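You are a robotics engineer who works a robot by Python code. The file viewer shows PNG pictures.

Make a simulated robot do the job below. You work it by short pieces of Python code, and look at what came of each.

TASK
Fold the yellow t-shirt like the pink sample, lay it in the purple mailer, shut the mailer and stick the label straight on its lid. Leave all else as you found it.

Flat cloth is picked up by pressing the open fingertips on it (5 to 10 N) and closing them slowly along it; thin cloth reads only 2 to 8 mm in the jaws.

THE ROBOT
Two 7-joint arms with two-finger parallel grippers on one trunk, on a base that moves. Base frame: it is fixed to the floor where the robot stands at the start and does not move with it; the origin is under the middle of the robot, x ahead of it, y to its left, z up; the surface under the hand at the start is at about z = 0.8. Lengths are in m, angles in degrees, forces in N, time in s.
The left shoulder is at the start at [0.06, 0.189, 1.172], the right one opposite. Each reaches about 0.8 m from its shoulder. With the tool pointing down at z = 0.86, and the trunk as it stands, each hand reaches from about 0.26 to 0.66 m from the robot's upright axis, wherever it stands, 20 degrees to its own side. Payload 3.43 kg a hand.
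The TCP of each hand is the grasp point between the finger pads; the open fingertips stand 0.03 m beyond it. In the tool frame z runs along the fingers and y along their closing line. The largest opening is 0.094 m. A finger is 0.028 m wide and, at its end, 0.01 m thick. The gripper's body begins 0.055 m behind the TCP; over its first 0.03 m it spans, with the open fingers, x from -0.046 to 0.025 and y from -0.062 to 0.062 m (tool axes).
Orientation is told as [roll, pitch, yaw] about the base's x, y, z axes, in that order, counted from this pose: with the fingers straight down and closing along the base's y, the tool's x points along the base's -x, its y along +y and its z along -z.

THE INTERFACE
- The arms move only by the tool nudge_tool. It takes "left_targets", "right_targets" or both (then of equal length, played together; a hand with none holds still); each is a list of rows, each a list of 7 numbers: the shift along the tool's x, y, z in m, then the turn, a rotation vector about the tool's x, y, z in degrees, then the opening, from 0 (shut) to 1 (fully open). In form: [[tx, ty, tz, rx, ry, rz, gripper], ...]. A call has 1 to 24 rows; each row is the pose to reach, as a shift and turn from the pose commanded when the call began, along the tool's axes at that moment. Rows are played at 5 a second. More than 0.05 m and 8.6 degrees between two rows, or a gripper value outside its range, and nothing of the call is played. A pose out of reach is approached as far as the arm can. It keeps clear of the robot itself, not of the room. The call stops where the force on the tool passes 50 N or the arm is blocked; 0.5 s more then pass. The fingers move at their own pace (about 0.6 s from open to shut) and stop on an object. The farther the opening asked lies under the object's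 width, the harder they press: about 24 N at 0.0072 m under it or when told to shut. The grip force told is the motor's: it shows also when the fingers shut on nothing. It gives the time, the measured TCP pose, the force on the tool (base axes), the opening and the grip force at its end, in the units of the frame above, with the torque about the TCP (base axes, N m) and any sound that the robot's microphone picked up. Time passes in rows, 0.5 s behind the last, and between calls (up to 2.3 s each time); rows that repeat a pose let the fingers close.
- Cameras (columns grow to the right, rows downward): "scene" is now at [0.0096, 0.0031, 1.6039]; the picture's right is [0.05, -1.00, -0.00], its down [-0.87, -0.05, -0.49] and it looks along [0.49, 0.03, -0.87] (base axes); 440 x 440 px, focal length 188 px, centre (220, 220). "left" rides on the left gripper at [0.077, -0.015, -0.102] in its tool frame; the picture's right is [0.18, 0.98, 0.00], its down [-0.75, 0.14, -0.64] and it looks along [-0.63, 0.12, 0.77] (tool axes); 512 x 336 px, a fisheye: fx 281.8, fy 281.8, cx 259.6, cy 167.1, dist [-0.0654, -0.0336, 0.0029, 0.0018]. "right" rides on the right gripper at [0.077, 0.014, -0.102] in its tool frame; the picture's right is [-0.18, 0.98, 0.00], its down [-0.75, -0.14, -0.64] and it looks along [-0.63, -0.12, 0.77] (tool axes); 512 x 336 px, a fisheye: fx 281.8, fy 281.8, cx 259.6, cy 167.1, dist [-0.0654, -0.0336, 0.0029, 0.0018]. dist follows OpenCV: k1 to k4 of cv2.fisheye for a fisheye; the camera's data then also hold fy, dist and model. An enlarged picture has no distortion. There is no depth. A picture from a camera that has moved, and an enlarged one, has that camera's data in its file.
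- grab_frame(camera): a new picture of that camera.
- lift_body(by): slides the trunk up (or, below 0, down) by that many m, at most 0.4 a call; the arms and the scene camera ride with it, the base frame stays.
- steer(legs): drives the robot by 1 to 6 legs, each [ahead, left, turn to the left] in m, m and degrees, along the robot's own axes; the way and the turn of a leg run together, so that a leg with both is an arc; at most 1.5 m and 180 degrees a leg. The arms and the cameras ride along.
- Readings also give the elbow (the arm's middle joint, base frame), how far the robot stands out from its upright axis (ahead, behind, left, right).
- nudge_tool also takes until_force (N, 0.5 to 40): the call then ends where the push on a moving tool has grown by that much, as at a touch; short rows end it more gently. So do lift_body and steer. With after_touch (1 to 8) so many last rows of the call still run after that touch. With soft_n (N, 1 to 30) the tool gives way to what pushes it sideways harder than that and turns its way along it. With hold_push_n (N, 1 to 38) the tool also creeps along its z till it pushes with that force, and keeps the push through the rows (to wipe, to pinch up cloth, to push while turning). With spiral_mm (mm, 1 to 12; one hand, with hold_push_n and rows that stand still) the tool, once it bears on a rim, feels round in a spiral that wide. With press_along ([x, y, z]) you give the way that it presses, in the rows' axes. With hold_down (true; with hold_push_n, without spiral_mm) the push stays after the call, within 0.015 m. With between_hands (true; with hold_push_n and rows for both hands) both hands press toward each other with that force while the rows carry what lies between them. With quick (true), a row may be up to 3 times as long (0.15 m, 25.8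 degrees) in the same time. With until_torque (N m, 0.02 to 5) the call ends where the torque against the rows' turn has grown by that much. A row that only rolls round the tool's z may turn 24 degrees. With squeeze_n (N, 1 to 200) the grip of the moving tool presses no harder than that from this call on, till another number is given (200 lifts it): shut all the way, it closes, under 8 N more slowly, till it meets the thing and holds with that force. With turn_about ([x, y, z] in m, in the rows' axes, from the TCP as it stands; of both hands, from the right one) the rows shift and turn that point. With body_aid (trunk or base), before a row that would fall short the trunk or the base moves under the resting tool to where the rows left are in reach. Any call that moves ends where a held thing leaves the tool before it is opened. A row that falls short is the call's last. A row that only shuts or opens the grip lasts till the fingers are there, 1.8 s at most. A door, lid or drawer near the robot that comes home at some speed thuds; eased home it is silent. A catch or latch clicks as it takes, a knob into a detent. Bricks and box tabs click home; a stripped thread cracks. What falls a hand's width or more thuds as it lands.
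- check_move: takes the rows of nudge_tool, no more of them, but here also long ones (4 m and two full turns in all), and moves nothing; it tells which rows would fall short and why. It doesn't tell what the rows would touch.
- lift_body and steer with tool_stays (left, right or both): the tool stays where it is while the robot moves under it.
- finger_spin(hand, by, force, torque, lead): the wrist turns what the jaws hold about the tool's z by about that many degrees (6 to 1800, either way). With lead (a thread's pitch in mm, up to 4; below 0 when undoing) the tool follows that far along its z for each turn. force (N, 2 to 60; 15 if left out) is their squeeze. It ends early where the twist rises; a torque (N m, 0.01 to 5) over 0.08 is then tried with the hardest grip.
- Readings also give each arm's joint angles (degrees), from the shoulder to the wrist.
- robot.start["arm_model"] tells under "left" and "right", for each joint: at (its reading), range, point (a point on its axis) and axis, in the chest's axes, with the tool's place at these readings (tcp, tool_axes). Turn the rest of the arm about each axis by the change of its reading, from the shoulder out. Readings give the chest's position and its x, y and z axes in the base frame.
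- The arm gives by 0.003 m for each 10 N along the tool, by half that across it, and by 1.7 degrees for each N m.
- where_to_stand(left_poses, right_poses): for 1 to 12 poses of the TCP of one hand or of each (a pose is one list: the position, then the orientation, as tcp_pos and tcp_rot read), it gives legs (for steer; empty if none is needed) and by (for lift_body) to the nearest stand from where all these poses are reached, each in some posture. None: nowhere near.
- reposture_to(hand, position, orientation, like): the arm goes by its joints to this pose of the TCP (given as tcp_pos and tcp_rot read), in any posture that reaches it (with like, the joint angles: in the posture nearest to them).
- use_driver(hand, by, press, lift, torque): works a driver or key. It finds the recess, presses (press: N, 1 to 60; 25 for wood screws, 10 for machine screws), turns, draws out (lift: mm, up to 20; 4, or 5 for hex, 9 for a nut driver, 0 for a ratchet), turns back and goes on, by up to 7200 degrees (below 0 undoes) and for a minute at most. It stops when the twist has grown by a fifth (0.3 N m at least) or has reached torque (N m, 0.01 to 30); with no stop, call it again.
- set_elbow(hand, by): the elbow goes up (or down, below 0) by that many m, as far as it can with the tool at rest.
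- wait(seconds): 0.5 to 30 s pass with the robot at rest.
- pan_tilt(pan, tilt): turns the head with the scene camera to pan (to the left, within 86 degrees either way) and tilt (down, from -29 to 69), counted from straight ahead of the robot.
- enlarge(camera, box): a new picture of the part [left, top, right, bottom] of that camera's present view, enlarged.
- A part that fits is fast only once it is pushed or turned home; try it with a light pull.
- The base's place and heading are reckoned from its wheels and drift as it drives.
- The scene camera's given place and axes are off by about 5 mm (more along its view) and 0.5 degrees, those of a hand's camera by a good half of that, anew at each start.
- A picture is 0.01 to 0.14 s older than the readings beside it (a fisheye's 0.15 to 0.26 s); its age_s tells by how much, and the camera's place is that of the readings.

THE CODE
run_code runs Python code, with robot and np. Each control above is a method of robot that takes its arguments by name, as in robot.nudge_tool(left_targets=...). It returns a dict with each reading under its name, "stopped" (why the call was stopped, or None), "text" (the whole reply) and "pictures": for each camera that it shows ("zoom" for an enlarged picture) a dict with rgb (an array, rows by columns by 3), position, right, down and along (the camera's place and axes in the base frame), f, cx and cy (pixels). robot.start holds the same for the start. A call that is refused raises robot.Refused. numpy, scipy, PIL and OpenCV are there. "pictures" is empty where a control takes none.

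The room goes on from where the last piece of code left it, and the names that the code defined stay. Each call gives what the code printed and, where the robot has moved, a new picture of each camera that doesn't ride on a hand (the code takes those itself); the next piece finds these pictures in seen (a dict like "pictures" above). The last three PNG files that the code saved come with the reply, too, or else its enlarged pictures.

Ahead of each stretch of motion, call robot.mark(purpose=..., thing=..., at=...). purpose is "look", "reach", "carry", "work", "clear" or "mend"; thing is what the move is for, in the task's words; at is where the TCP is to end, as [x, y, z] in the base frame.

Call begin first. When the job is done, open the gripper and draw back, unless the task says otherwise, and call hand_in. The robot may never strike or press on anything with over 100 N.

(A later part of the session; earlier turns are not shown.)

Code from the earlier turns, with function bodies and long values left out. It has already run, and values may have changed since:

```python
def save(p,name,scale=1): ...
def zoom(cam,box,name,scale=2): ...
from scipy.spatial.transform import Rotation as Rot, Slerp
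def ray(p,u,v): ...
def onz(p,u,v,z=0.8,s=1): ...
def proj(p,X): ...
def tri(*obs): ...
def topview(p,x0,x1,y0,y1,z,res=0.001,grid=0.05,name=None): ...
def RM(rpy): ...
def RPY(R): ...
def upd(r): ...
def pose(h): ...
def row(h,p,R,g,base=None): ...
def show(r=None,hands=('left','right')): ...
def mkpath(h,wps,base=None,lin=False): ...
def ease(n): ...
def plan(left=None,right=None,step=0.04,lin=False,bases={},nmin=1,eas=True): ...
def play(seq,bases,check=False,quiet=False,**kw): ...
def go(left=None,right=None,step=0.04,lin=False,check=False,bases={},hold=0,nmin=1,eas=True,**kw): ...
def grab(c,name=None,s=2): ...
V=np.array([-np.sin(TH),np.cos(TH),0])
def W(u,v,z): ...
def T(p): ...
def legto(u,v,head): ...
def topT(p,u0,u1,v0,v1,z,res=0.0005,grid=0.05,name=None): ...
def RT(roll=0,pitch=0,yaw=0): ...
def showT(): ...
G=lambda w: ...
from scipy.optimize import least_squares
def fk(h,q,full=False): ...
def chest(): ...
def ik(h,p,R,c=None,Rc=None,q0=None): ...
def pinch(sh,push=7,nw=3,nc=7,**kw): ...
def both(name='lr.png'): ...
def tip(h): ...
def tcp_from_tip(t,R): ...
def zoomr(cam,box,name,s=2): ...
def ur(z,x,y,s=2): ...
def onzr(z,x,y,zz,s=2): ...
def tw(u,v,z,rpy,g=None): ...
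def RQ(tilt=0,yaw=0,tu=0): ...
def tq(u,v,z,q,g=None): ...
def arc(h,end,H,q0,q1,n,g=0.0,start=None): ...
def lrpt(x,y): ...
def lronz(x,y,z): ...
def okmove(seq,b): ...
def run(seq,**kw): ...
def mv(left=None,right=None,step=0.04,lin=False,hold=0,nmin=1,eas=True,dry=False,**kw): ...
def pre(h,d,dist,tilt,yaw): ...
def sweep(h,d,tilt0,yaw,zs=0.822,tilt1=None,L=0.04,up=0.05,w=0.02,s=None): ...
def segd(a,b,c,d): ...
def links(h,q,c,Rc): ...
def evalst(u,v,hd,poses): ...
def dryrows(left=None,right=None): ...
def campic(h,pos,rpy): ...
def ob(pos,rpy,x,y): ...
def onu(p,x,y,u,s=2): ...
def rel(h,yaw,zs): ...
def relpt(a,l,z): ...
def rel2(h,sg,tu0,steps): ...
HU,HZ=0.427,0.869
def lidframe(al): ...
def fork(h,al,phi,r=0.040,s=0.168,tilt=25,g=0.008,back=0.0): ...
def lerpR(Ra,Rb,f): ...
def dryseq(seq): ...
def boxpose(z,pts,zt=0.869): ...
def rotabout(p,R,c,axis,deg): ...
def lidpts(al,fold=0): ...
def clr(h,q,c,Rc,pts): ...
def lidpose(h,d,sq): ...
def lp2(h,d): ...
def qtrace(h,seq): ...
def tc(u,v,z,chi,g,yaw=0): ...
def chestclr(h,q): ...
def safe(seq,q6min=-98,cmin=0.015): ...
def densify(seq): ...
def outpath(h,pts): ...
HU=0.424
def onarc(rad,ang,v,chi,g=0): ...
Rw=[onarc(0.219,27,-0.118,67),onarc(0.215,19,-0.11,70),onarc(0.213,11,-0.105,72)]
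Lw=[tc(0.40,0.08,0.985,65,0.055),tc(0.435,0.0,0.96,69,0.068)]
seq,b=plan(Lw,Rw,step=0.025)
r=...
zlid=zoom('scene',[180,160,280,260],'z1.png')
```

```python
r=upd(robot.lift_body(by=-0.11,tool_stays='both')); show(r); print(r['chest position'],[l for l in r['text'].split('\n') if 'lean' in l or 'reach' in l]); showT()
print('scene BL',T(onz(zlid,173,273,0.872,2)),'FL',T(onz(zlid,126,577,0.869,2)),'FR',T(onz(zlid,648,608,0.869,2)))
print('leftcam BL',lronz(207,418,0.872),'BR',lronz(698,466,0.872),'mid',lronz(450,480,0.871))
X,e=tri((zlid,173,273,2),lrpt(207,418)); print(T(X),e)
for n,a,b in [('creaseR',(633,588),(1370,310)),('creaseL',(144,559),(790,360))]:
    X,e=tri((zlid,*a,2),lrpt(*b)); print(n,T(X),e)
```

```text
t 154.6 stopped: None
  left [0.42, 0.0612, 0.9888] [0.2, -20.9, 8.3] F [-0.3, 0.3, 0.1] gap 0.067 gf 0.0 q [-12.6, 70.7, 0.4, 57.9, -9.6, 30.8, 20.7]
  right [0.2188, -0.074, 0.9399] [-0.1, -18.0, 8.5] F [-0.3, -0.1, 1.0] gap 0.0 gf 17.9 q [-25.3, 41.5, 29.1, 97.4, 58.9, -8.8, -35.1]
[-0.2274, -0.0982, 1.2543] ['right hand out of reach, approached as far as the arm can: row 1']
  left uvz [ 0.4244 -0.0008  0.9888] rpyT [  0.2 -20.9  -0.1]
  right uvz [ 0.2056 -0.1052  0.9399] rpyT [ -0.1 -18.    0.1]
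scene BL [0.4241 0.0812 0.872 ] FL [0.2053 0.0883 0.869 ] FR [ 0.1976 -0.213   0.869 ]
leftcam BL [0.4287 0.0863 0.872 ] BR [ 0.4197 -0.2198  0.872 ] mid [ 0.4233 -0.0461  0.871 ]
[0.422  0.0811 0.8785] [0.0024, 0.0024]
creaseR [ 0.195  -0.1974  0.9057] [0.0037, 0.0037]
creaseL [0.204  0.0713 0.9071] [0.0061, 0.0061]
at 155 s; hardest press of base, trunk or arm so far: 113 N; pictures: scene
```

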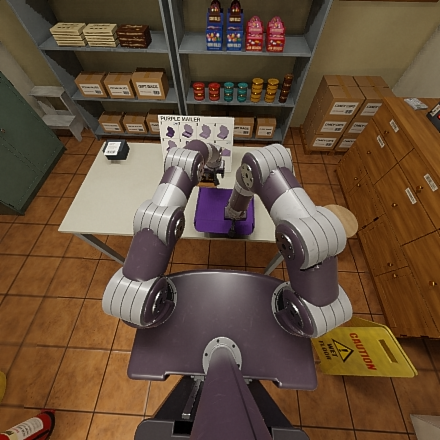

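```python
Rw=[onarc(0.225,19,-0.095,66),onarc(0.262,28,-0.08,56)]
seq,b=plan(None,Rw,step=0.025)
if safe(seq):
    robot.mark(purpose='reach',thing="purple mailer, edge of the front flap",at=W(0.13,-0.07,0.98).tolist())
    r=run(seq)
    r=upd(robot.lift_body(by=-0.085,tool_stays='both')); show(r); print(r['chest position'],[l for l in r['text'].split('\n') if 'lean' in l or 'reach' in l]); showT()
pl,pr=both()
zlid=zoom('scene',[175,165,280,265],'z1.png')
```

```text
right min q6 -25.0 min chest clr 0.114 last q [-36.   18.6  45.1 104.   50.  -25.  -16.8]
t 156.0 stopped: None
  right [0.1851, -0.0541, 1.0172] [0.2, -34.1, 8.4] F [0.1, 0.2, -0.2] gap 0.0 gf 17.9 q [-36.1, 17.5, 46.5, 103.6, 50.0, -24.9, -16.8]
  txt: ["right joints allow a turn about the tool's z of: [240.0, -160.0]", 'hardest press of base, trunk or arm so far: 113 N', 'stops so far: 1']
t 159.1 stopped: None
  left [0.4199, 0.0612, 0.9892] [0.2, -20.9, 8.3] F [-0.5, 0.0, -0.3] gap 0.067 gf 0.0 q [-12.6, 58.8, 8.0, 55.0, -8.0, 38.0, 18.7]
  right [0.1856, -0.0533, 1.0167] [0.1, -34.0, 8.4] F [0.0, -0.3, 0.0] gap 0.0 gf 17.8 q [-36.2, 10.1, 35.3, 112.6, 70.6, -20.1, -38.9]
[-0.2281, -0.0983, 1.182] []
  left uvz [ 0.4243 -0.0008  0.9892] rpyT [  0.2 -20.9  -0.1]
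  right uvz [ 0.1758 -0.0798  1.0167] rpyT [  0.1 -34.   -0. ]
at 159 s; hardest press of base, trunk or arm so far: 113 N; pictures: scene, lr.png, z1.png
```

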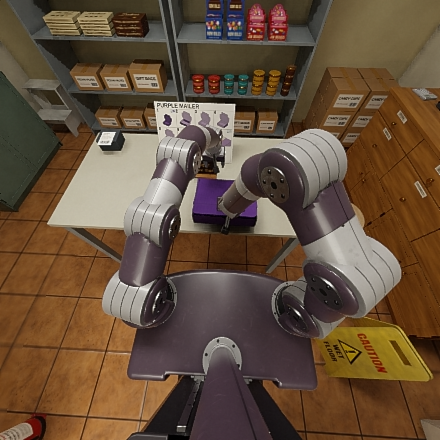

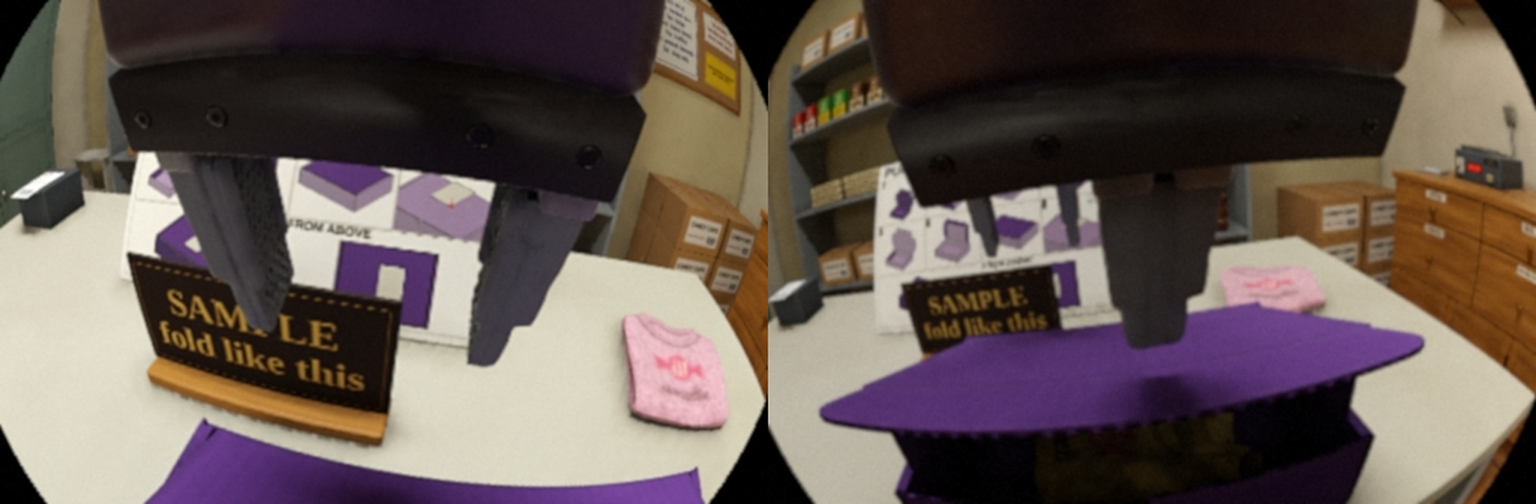

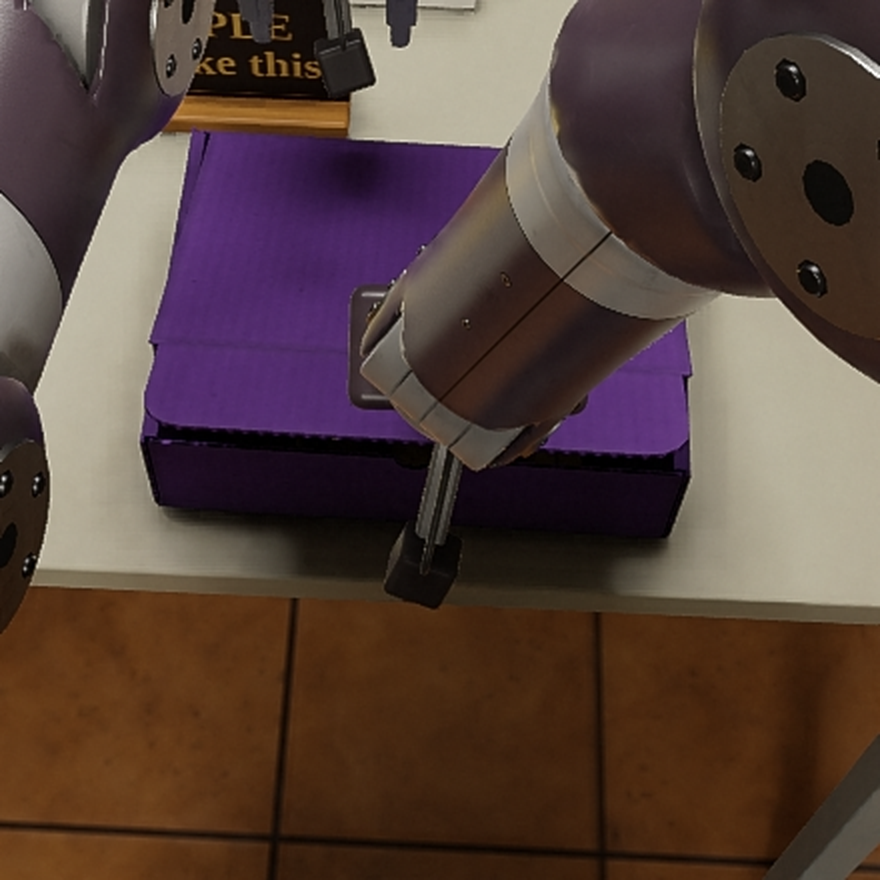

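```python
for n,a,b in [('creaseR',(691,375),(1372,324)),('creaseL',(150,342),(864,385)),('FR',(691,473),(1372,436))]:
    X,e=tri((zlid,*a,2),lrpt(*b)); print(n,T(X),e)
print('scene FL',T(onz(zlid,141,436,0.869,2)),'FR',T(onz(zlid,691,473,0.869,2)),'BL',T(onz(zlid,192,131,0.872,2)))
print('rcam FR',lronz(1372,436,0.872),'FL',lronz(897,470,0.872))
def plane(o1,o2):
    a,d1=ray(o1[0],o1[1]/o1[3],o1[2]/o1[3]); _,d2=ray(o2[0],o2[1]/o2[3],o2[2]/o2[3]); n=np.cross(d1,d2); n/=np.linalg.norm(n); return n,n@a
def lineatv(pl1,pl2,v): return T(np.linalg.solve(np.array([pl1[0],pl2[0],V]),np.array([pl1[1],pl2[1],v])))
zr=zoomr('right',[120,20,440,130],'za.png')
pA=plane((zlid,190,429,2),(zlid,650,457,2))
pB=plane(lrpt(920,431),lrpt(1300,385))
for v in (0,-0.07,-0.14): print(lineatv(pA,pB,v))
print('tip',T(tip('right')))
```

```text
creaseR [ 0.2033 -0.1976  0.9578] [0.0019, 0.0019]
creaseL [0.2126 0.0694 0.9596] [0.0039, 0.0039]
FR [ 0.1943 -0.2111  0.8781] [0.0029, 0.0029]
scene FL [0.2075 0.0878 0.869 ] FR [ 0.1964 -0.2136  0.869 ] BL [0.4249 0.0807 0.872 ]
rcam FR [ 0.2026 -0.2161  0.872 ] FL [0.2406 0.1003 0.872 ]
[ 0.1379 -0.      0.9929]
[ 0.136  -0.07    0.9926]
[ 0.1341 -0.14    0.9923]
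tip [ 0.1926 -0.0798  0.9918]
at 159 s; hardest press of base, trunk or arm so far: 113 N; pictures: za.png
```

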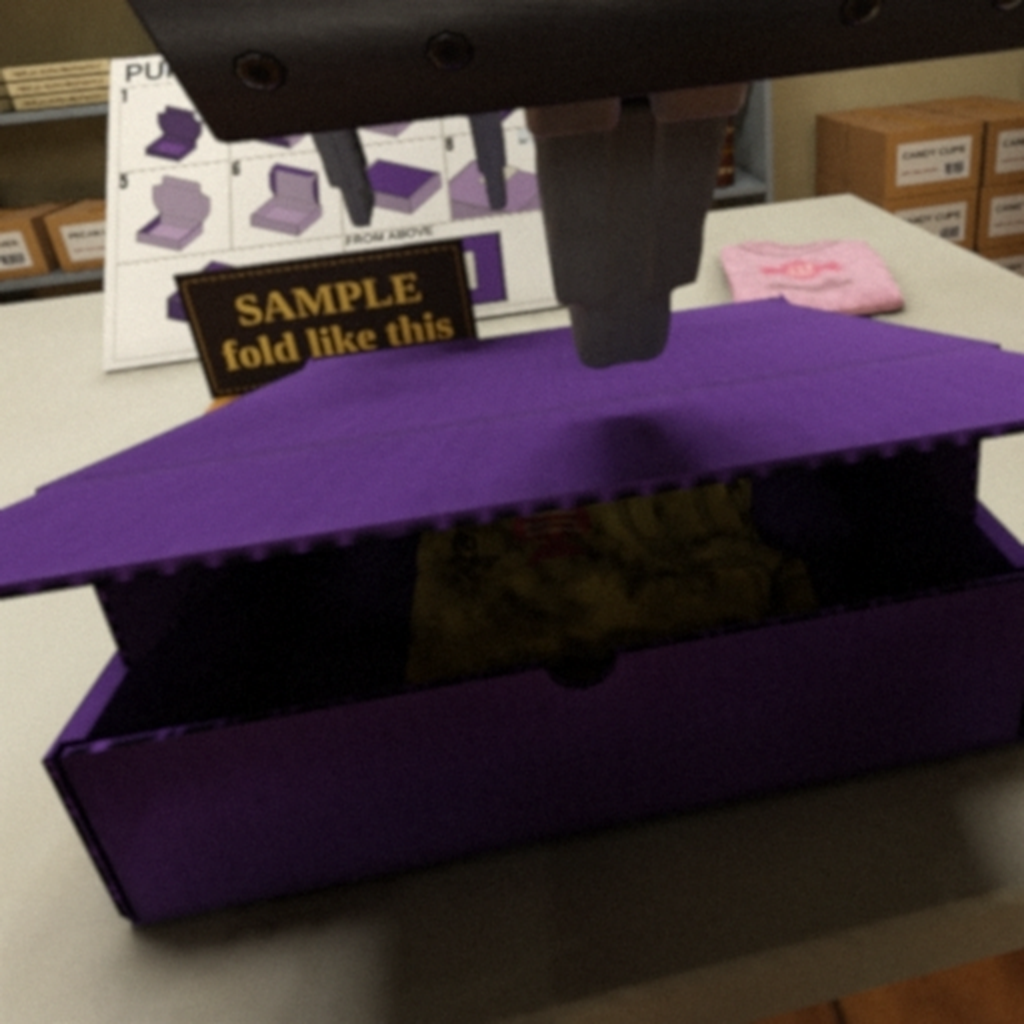

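```python
def pr2(z,X,s=2):
    H,Wd=z['rgb'].shape[:2]; uv=proj(z,X)*s; return np.stack([Wd*s-1-uv[:,0],H*s-1-uv[:,1]],1)
def boxpt(x,a,b,c):   # x: hinge u,v,z,yaw ; a toward robot, b left, c up
    y=np.radians(x[3]); return W(x[0]-a*np.cos(y)-b*np.sin(y),x[1]-a*np.sin(y)+b*np.cos(y),x[2]+c)
def lidpt(x,al,s,b,fold=0,k=0):
    a=np.radians(al); f=np.radians(al-fold); return boxpt(x,s*np.cos(a)+k*np.cos(f),b,s*np.sin(a)+k*np.sin(f))
def linedist(z,A,B,pt):
    a,b=pr2(z,np.array([A,B])); d=(b-a)/np.linalg.norm(b-a); return d[0]*(pt[1]-a[1])-d[1]*(pt[0]-a[0])
def res(x):
    al,Lk=x[4],x[5]; out=[]
    for X,q in [(lidpt(x,al,0.223,0.136),(38,490)),(lidpt(x,al,0.223,-0.136),(998,345)),(boxpt(x,-0.002,0.150,0.002),(308,359)),(boxpt(x,-0.002,-0.150,0.002),(782,297)),(boxpt(x,0.226,0.1505,0),(45,762)),(boxpt(x,0.226,0.1505,-0.066),(135,922)),(boxpt(x,0.226,0,0),(583,660))]:
        out+=list(pr2(zr,X)[0]-q)
    for q in [(100,574),(950,432)]: out.append(linedist(zr,lidpt(x,al,0.223,0.1,1,Lk),lidpt(x,al,0.223,-0.1,1,Lk),q))
    return np.array(out)
s=least_squares(res,[0.424,-0.066,0.869,-2,22,0.063],x_scale=[.01,.01,.01,1,1,.01]); print(s.x,res(s.x).round(1)); XB=s.x
print('edge',T(lidpt(XB,XB[4],0.223,0,1,XB[5])),'crease',T(lidpt(XB,XB[4],0.223,0)),'notch',T(boxpt(XB,0.226,0,0)))
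# where the camera puts its own fingertip corner, to get the bias
p,R=pose('right'); print('finger lower corner predicted',pr2(zr,p+R[:,2]*0.03+R[:,0]*0.014),'seen ~ (624,362)')
```

```text
[ 0.4273 -0.0712  0.881  -2.0691 19.578   0.0641] [  8.6   2.1  -2.1  -3.    5.5   1.9   1.5  -5.1   0.1   3.1 -13.3  -3.3   1.9   1.8  -0.9   1. ]
edge [ 0.1566 -0.0614  0.9761] crease [ 0.2173 -0.0636  0.9557] notch [ 0.2014 -0.0631  0.881 ]
finger lower corner predicted [[616.5994 379.4777]] seen ~ (624,362)
at 159 s; hardest press of base, trunk or arm so far: 113 N; pictures: none, as the robot has not moved
```

```python
CHI=46
def endface(u,z,chi,off=0.008,v=-0.064,yaw=-1.0):
    R=RQ(-(90-chi),0); R=Rot.from_euler('z',yaw,degrees=True).as_matrix()@R
    return (tcp_from_tip(W(u,v,z)-R[:,0]*off,R),R,0.0)
E=np.array([0.155,0.977]); dapp=np.array([np.cos(np.radians(21)),-np.sin(np.radians(21))])
pre_=E-dapp*0.025
Rw=[tc(0.16,-0.072,1.008,51,0),tc(0.138,-0.066,1.002,47,0),endface(*pre_,CHI)]
Lw=[tc(0.449,-0.05,0.915,70,0.07),tc(0.450,-0.058,0.885,70,0.07),tc(0.450,-0.058,0.853,70,0.07)]
seq,b=plan(Lw,Rw,step=0.016)
if safe(seq):
    r=run(seq); showT()
pl,pr=both()
zr=zoomr('right',[120,20,440,130],'za.png')
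p,R=pose('right'); print('finger lower corner predicted',pr2(zr,p+R[:,2]*0.03+R[:,0]*0.014))
```

```text
left min q6 0 min chest clr 0.182 last q [-17.7  89.3  -2.5  28.4  -8.7  46.   23.4]
right min q6 -36.7 min chest clr 0.059 last q [-51.2   1.7  49.  115.3  65.6 -36.7 -18.5]
t 162.0 stopped: None
  left [0.4435, 0.0063, 0.8812] [0.2, -20.3, 8.5] F [-0.3, 0.2, -0.2] gap 0.07 gf 0.0 q [-17.8, 87.1, -0.6, 30.1, -9.4, 44.4, 24.2]
  right [0.1247, -0.0463, 1.0137] [0.0, -44.1, 7.2] F [0.2, -0.2, -0.1] gap 0.0 gf 17.7 q [-51.6, 1.7, 48.5, 115.7, 66.3, -37.0, -18.6]
  txt: ["left joints allow a turn about the tool's z of: [190.0, -150.0]", "right joints allow a turn about the tool's z of: [90.0, -170.0]", 'hardest press of base, trunk or arm so far: 113 N', 'stops so far: 1']
  left uvz [ 0.4397 -0.0586  0.8812] rpyT [  0.2 -20.3   0.1]
  right uvz [ 0.1166 -0.064   1.0137] rpyT [ -0.  -44.1  -1.2]
finger lower corner predicted [[615.8999 379.1678]]
at 162 s; hardest press of base, trunk or arm so far: 113 N; pictures: scene, lr.png, za.png
```

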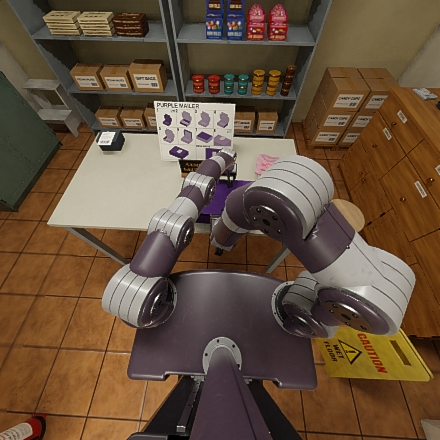

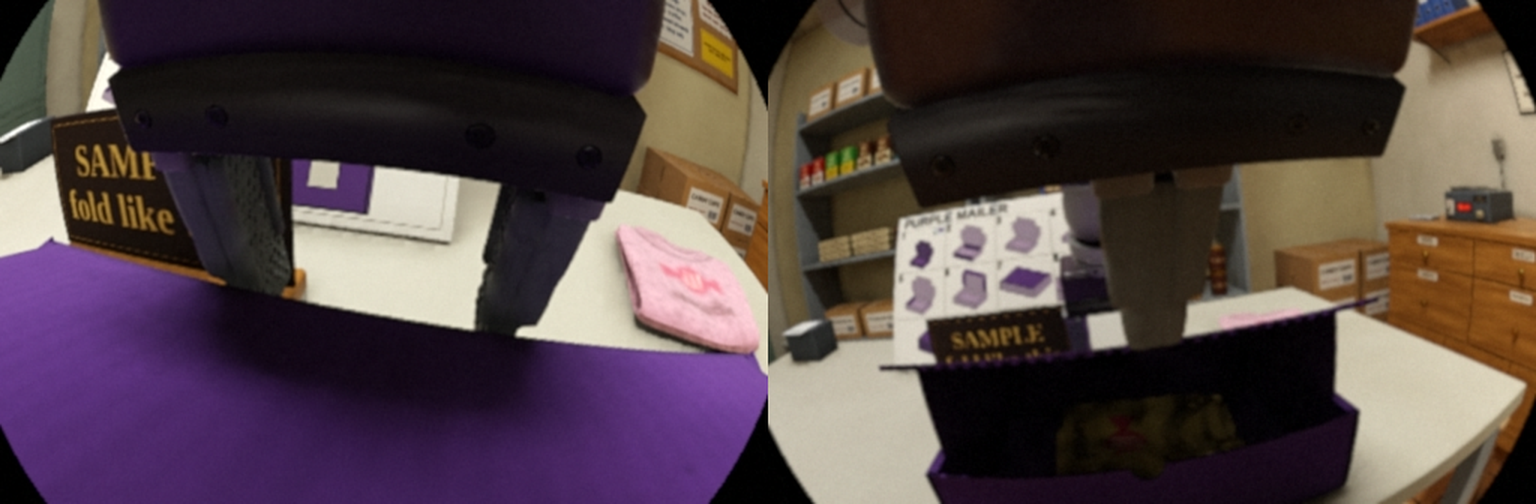

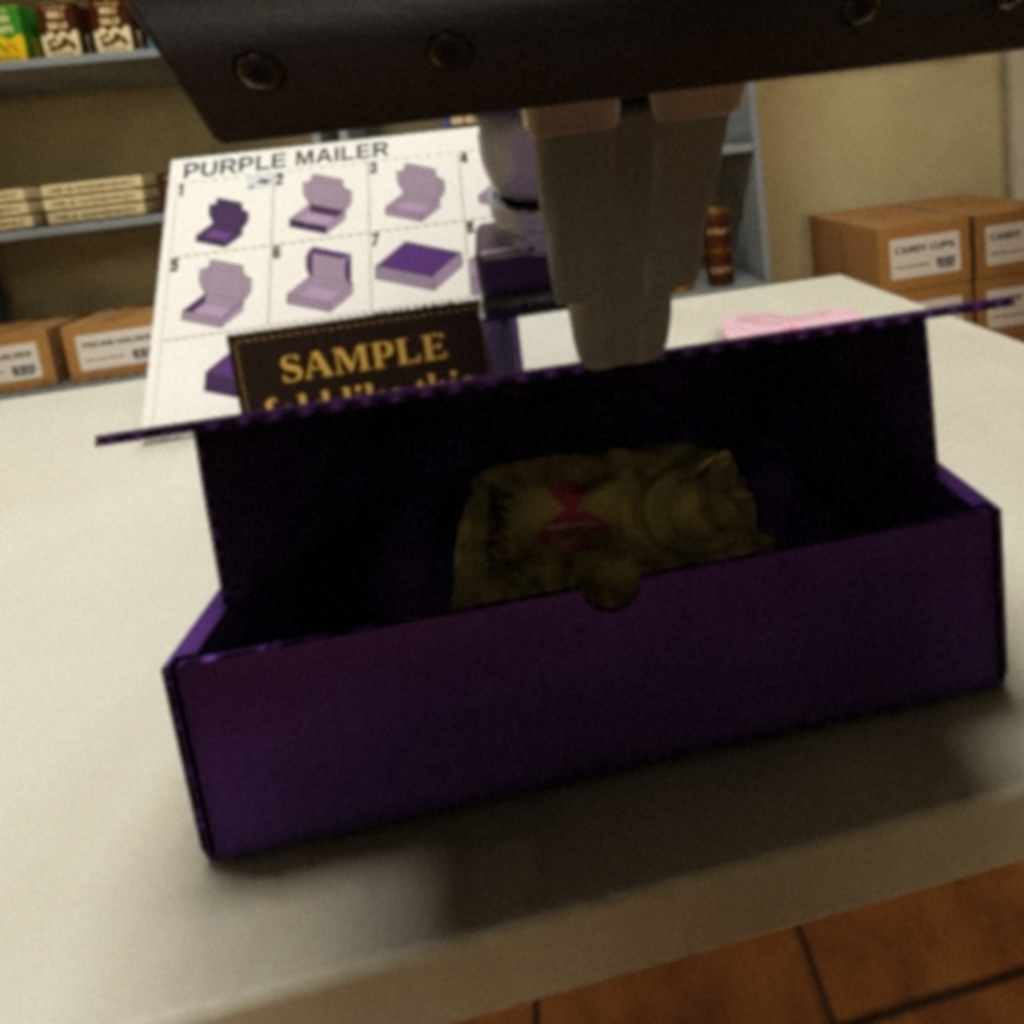

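```python
A0=20.5; dapp=np.array([np.cos(np.radians(A0)),-np.sin(np.radians(A0))]); E=np.array([0.158,0.971])
seq={'right':[endface(*(E+dapp*d),CHI,off=0.0065) for d in (-0.02,-0.012,-0.006,-0.001,0.003,0.006,0.009,0.012)]}
robot.mark(purpose='work',thing="purple mailer, fold the front flap in",at=W(0.19,-0.064,0.9).tolist())
r=run(seq,until_force=2.2); show(r)
p,R=pose('right'); Ec=T(p+R[:,2]*0.03+R[:,0]*0.0065); print('contact',Ec)
pl,pr=both()
zr=zoomr('right',[120,20,440,130],'za.png')
```

```text
t 163.8 stopped: stopped in row 4 (right hand): the force on the tool changed by as much as was asked; the commanded pose now lies on the row's line, as far along as the tool got
  right [0.142, -0.044, 0.9994] [-0.1, -44.0, 7.7] F [0.0, -0.3, -0.2] gap 0.0 gf 17.6 q [-48.5, 4.5, 50.5, 111.7, 61.5, -36.4, -17.0]
  txt: ["right joints allow a turn about the tool's z of: [100.0, -170.0]", 'hardest press of base, trunk or arm so far: 113 N', 'stops so far: 1', "stopped in row 4 (right hand): the force on the tool changed by as much as was asked; the commanded pose now lies on the row's line, as far along as the tool got"]
t 163.8 stopped: stopped in row 4 (right hand): the force on the tool changed by as much as was asked; the commanded pose now lies on the row's line, as far along as the tool got
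  left [0.4435, 0.0065, 0.8819] [0.3, -20.3, 8.4] F [1.1, 0.6, 1.4] gap 0.07 gf 0.5 q [-17.8, 87.0, -0.6, 30.1, -9.5, 44.4, 24.2]
  right [0.142, -0.044, 0.9994] [-0.1, -44.0, 7.7] F [0.0, -0.3, -0.2] gap 0.0 gf 17.6 q [-48.5, 4.5, 50.5, 111.7, 61.5, -36.4, -17.0]
contact [ 0.1502 -0.0645  0.9733]
at 164 s; hardest press of base, trunk or arm so far: 113 N; pictures: scene, lr.png, za.png
```

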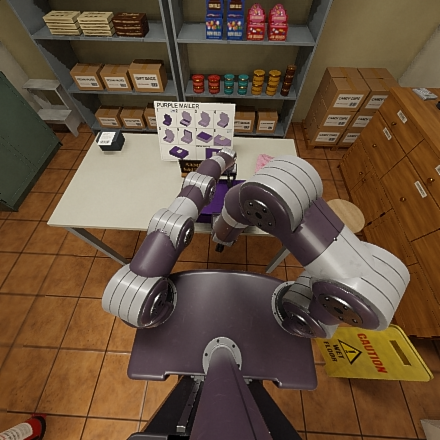

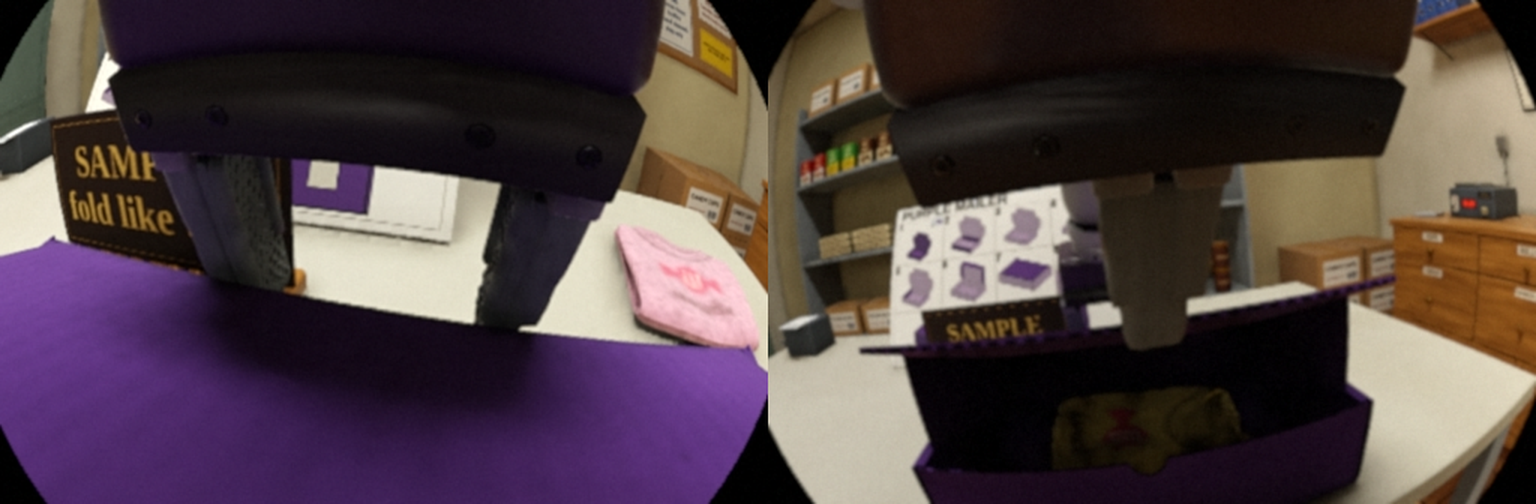

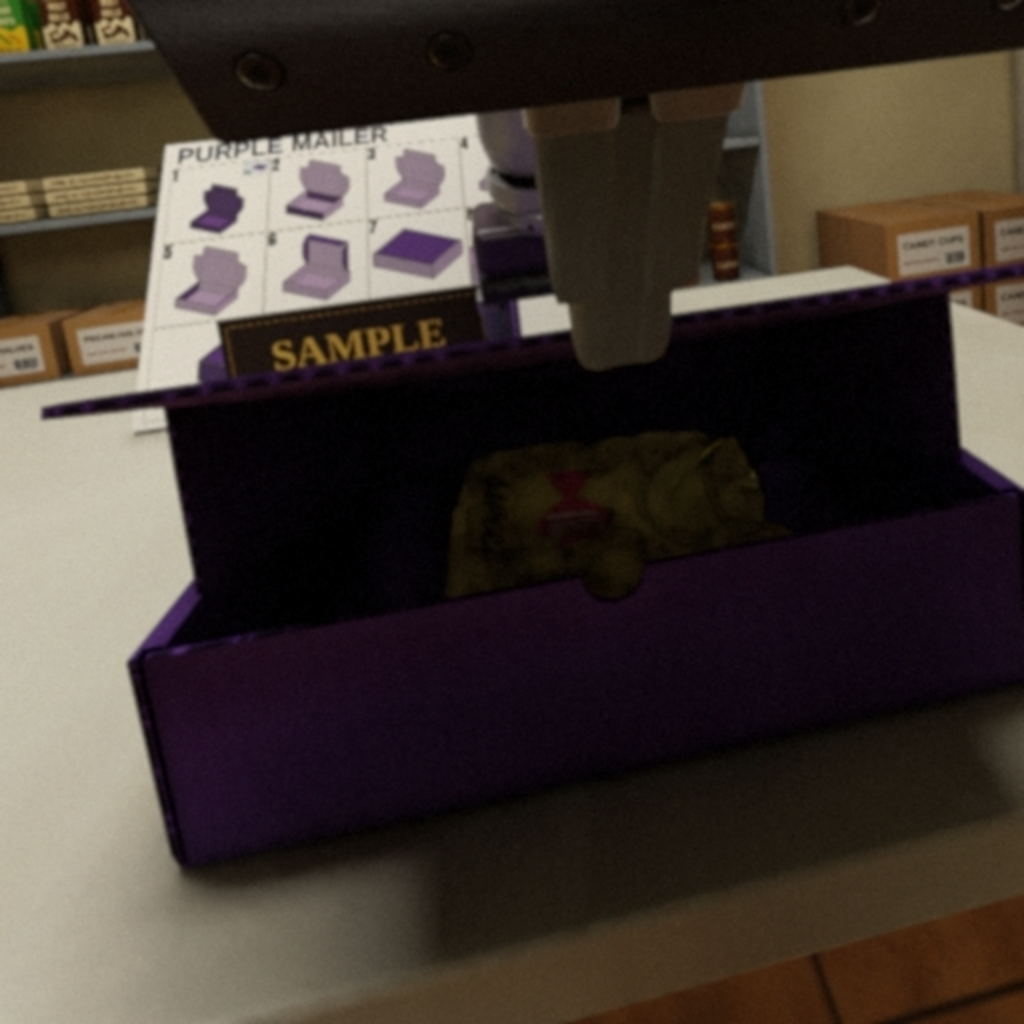

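```python
def onzr_(z,x,y,zz): return onzr(z,x,y,zz)
print('wall top',onzr_(zr,612,566,0.872),onzr_(zr,612,566,0.876))
LK=0.065; E=np.array([0.1545,0.9718]); C=E+LK*dapp; print('crease',C)
def edgeat(fold,C=C,al=A0,k=LK): f=np.radians(al-fold); return C+k*np.array([-np.cos(f),np.sin(f)])
seq={'right':[endface(*(E+dapp*0.0005),CHI,off=0.0065)]+[endface(*(edgeat(f)+dapp*0.0015),CHI,off=0.0065) for f in (5,12,20,28,36,44,52,59,64)]}
r=run(seq,until_force=10); show(r)
pl,pr=both()
zr=zoomr('right',[120,20,440,130],'za.png')
```

```text
wall top [ 0.2206 -0.063   0.872 ] [ 0.2149 -0.0626  0.876 ]
crease [0.2154 0.949 ]
t 165.8 stopped: stopped in row 5 (right hand): the force on the tool changed by as much as was asked; the commanded pose now lies on the row's line, as far along as the tool got
  right [0.1397, -0.0434, 0.976] [-0.3, -43.6, 7.5] F [-0.1, 0.0, -0.5] gap 0.0 gf 17.9 q [-49.0, 7.7, 53.5, 108.6, 59.3, -37.7, -13.0]
  txt: ["right joints allow a turn about the tool's z of: [120.0, -170.0]", 'hardest press of base, trunk or arm so far: 113 N', 'stops so far: 1', "stopped in row 5 (right hand): the force on the tool changed by as much as was asked; the commanded pose now lies on the row's line, as far along as the tool got"]
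t 165.8 stopped: stopped in row 5 (right hand): the force on the tool changed by as much as was asked; the commanded pose now lies on the row's line, as far along as the tool got
  left [0.4452, 0.0067, 0.8832] [0.3, -20.6, 7.9] F [0.1, 0.6, -0.6] gap 0.07 gf 0.1 q [-17.8, 87.1, -0.8, 29.9, -9.4, 44.4, 23.6]
  right [0.1397, -0.0434, 0.976] [-0.3, -43.6, 7.5] F [-0.1, 0.0, -0.5] gap 0.0 gf 17.9 q [-49.0, 7.7, 53.5, 108.6, 59.3, -37.7, -13.0]
at 166 s; hardest press of base, trunk or arm so far: 113 N; pictures: scene, lr.png, za.png
```

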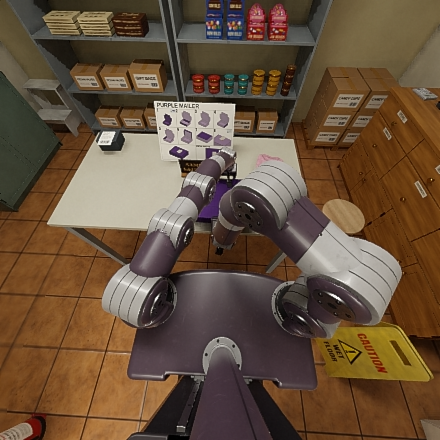

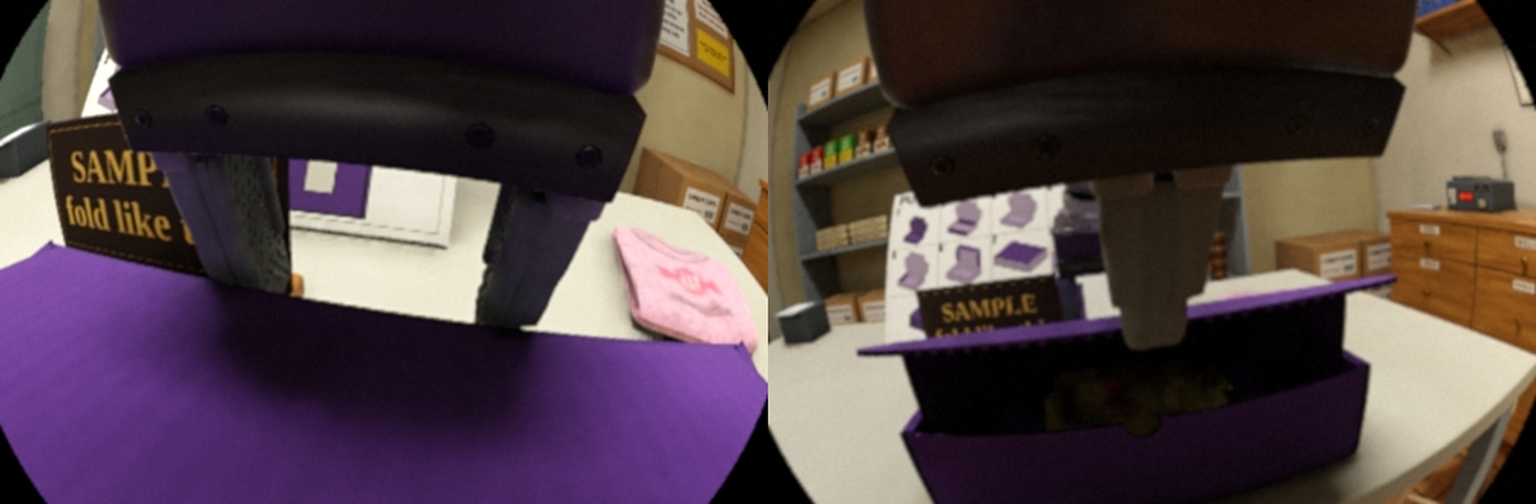

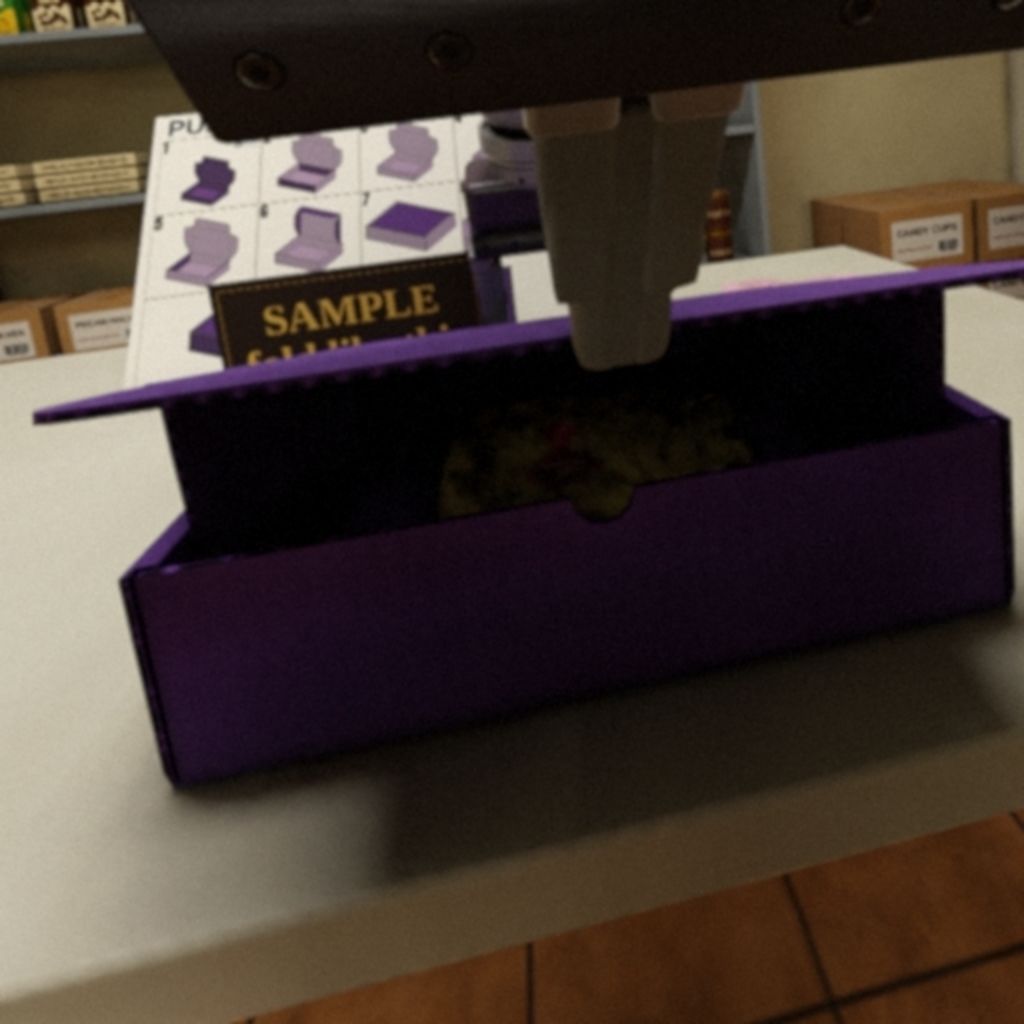

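```python
pl,pr=both()
s=robot.grab_frame(camera='scene')
print(s.keys())
showT()
```

```text
dict_keys(['stopped', 'text', 'taken', 'pictures'])
  left uvz [ 0.4414 -0.0584  0.8832] rpyT [  0.3 -20.6  -0.5]
  right uvz [ 0.1319 -0.0633  0.976 ] rpyT [ -0.3 -43.6  -0.9]
at 166 s; hardest press of base, trunk or arm so far: 113 N; pictures: lr.png
```

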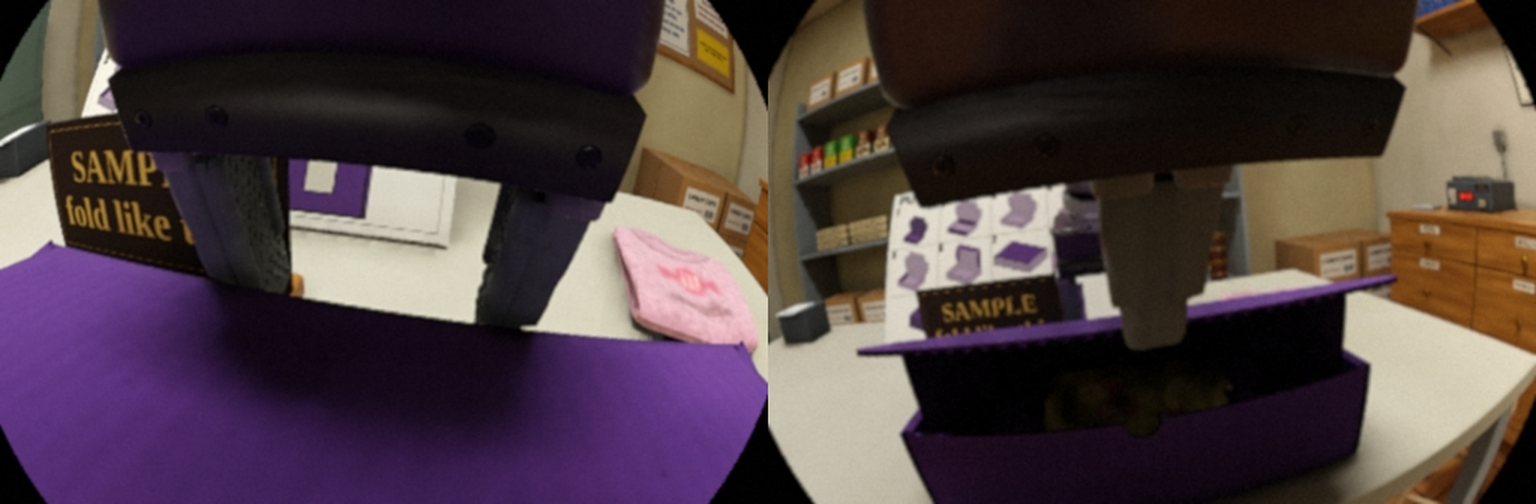

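```python
sc=grab('scene')
print(proj(sc,np.array([W(0.15,-0.064,0.95),W(0.43,-0.064,0.87),W(0.15,0.1,0.95),W(0.15,-0.22,0.95)])))
zs=zoom('scene',[150,150,300,300],'zs.png',2)
zr=zoomr('right',[20,0,460,200],'zr.png',2)
print(zr['rgb'].shape)
```

```text
[[224.6726 217.6769]
 [225.9017 178.4388]
 [184.5869 216.2507]
 [263.1232 219.045 ]]
(512, 512, 3)
at 166 s; hardest press of base, trunk or arm so far: 113 N; pictures: zs.png, zr.png
```

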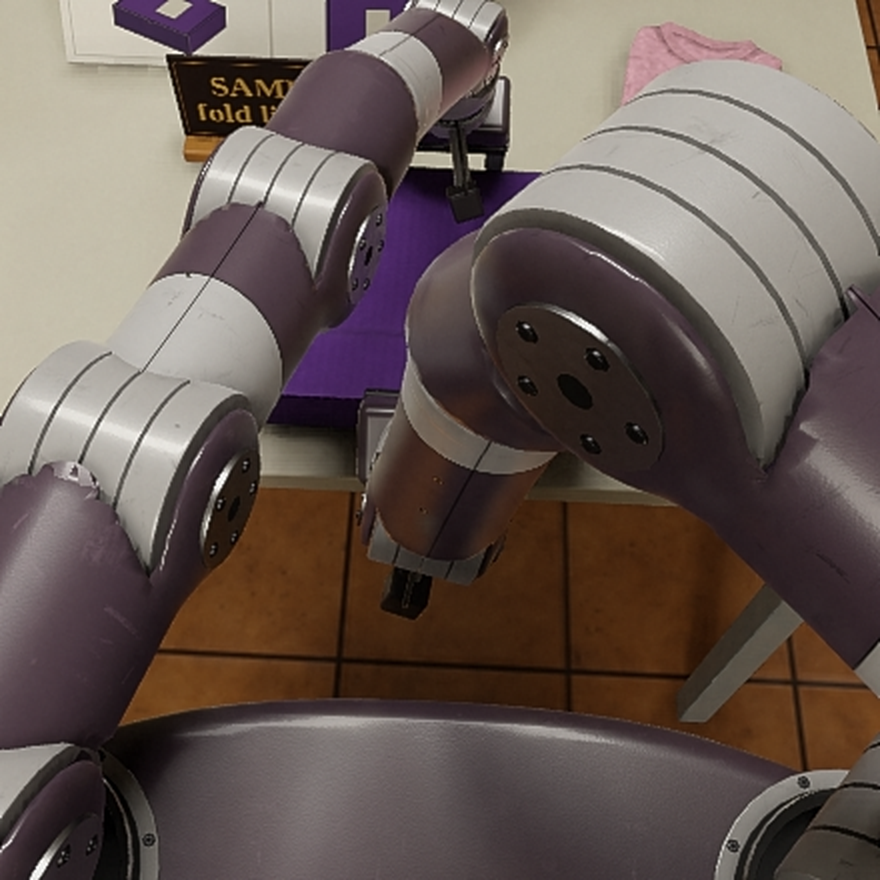

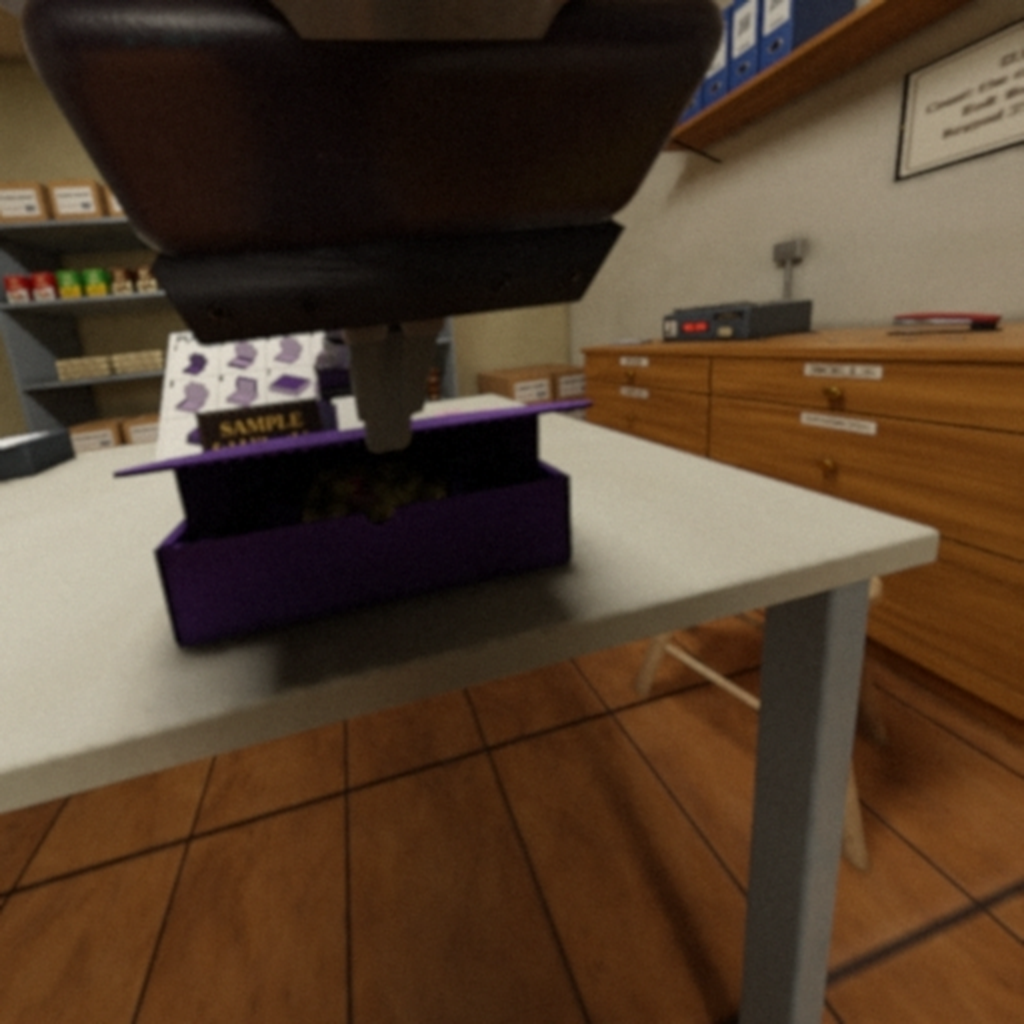

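```python
HH=np.array([0.427,0.876]); L1=0.2236; L2=0.065; CH=46.0
def fpose(al,ph,slack=0.0,chi=CH,kk=0.0445):
    a=np.radians(al); f=np.radians(ph)
    Cc=HH+(L1+slack)*np.array([-np.cos(a),np.sin(a)]); d=np.array([-np.cos(f),-np.sin(f)])
    if ph<=90-chi: P=Cc+L2*d; off=0.0065
    else: P=Cc+kk*d; off=-0.014
    return endface(P[0],P[1],chi,off=off)
print('now',T(pose('right')[0]).round(4),'path start',T(fpose(14.9,-14.9)[0]).round(4))
st1=[fpose(a,-a,s) for a,s in ((13,0.0005),(10,0.001),(7,0.0012),(4,0.0012),(1,0.0012))]
st2=[fpose(a,p,s) for a,p,s in ((0.3,6,0.0012),(0.6,16,0.001),(1.0,26,0.0005),(1.5,35,0),(2.2,44,0),(3.2,52,0))]
st3=[fpose(a,p) for a,p in ((4.5,59),(6.5,65),(9,68.5),(12,71),(15,73),(18,75),(19.5,79),(19.5,84),(19,90))]
for s_ in st1+st2+st3: print(T(s_[0]).round(4))
safe({'right':st1+st2+st3}); dryseq({'right':st1+st2+st3})
```

```text
now [ 0.1319 -0.0633  0.976 ] path start [ 0.1319 -0.0637  0.9763]
[ 0.1291 -0.0637  0.9671]
[ 0.1256 -0.0637  0.9524]
[ 0.1232 -0.0637  0.9374]
[ 0.1217 -0.0637  0.9223]
[ 0.1211 -0.0637  0.9072]
[ 0.1214 -0.0637  0.8965]
[ 0.1238 -0.0637  0.8865]
[ 0.1284 -0.0637  0.8775]
[ 0.1341 -0.0637  0.8707]
[ 0.1406 -0.0637  0.8655]
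[ 0.1454 -0.0635  0.8653]
[ 0.1503 -0.0635  0.8673]
[ 0.1551 -0.0635  0.8728]
[ 0.1589 -0.0635  0.8814]
[ 0.1629 -0.0635  0.8923]
[ 0.1671 -0.0635  0.9032]
[ 0.1719 -0.0635  0.914 ]
[ 0.1768 -0.0635  0.9188]
[ 0.1807 -0.0635  0.9182]
[ 0.1847 -0.0635  0.9162]
right min q6 -44.4 min chest clr 0.028 last q [-41.1  21.6  57.5  92.1  48.6 -37.7  -9.6]
True
at 166 s; hardest press of base, trunk or arm so far: 113 N; pictures: scene
```

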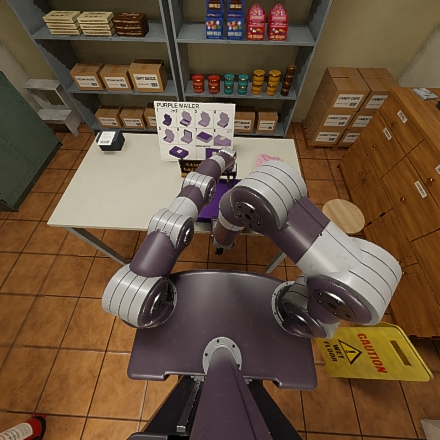

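```python
robot.mark(purpose='work',thing='tuck flap of the mailer',at=[float(x) for x in st2[-1][0]])
r=run({'right':st1+st2},until_force=10)
showT()
pl,pr=both()
```

```text
t 171.1 stopped: None
  right [0.1501, -0.0425, 0.8646] [-0.4, -43.6, 7.6] F [-6.4, -1.5, 1.0] gap 0.0 gf 17.8 q [-47.1, 27.8, 63.5, 88.7, 47.8, -43.7, -0.4]
  txt: ["right joints allow a turn about the tool's z of: [190.0, -180.0]", 'hardest press of base, trunk or arm so far: 113 N', 'stops so far: 1']
  left uvz [ 0.4435 -0.0582  0.8848] rpyT [  0.2 -20.9  -0.4]
  right uvz [ 0.1423 -0.064   0.8646] rpyT [ -0.4 -43.6  -0.8]
at 171 s; hardest press of base, trunk or arm so far: 113 N; pictures: scene, lr.png
```

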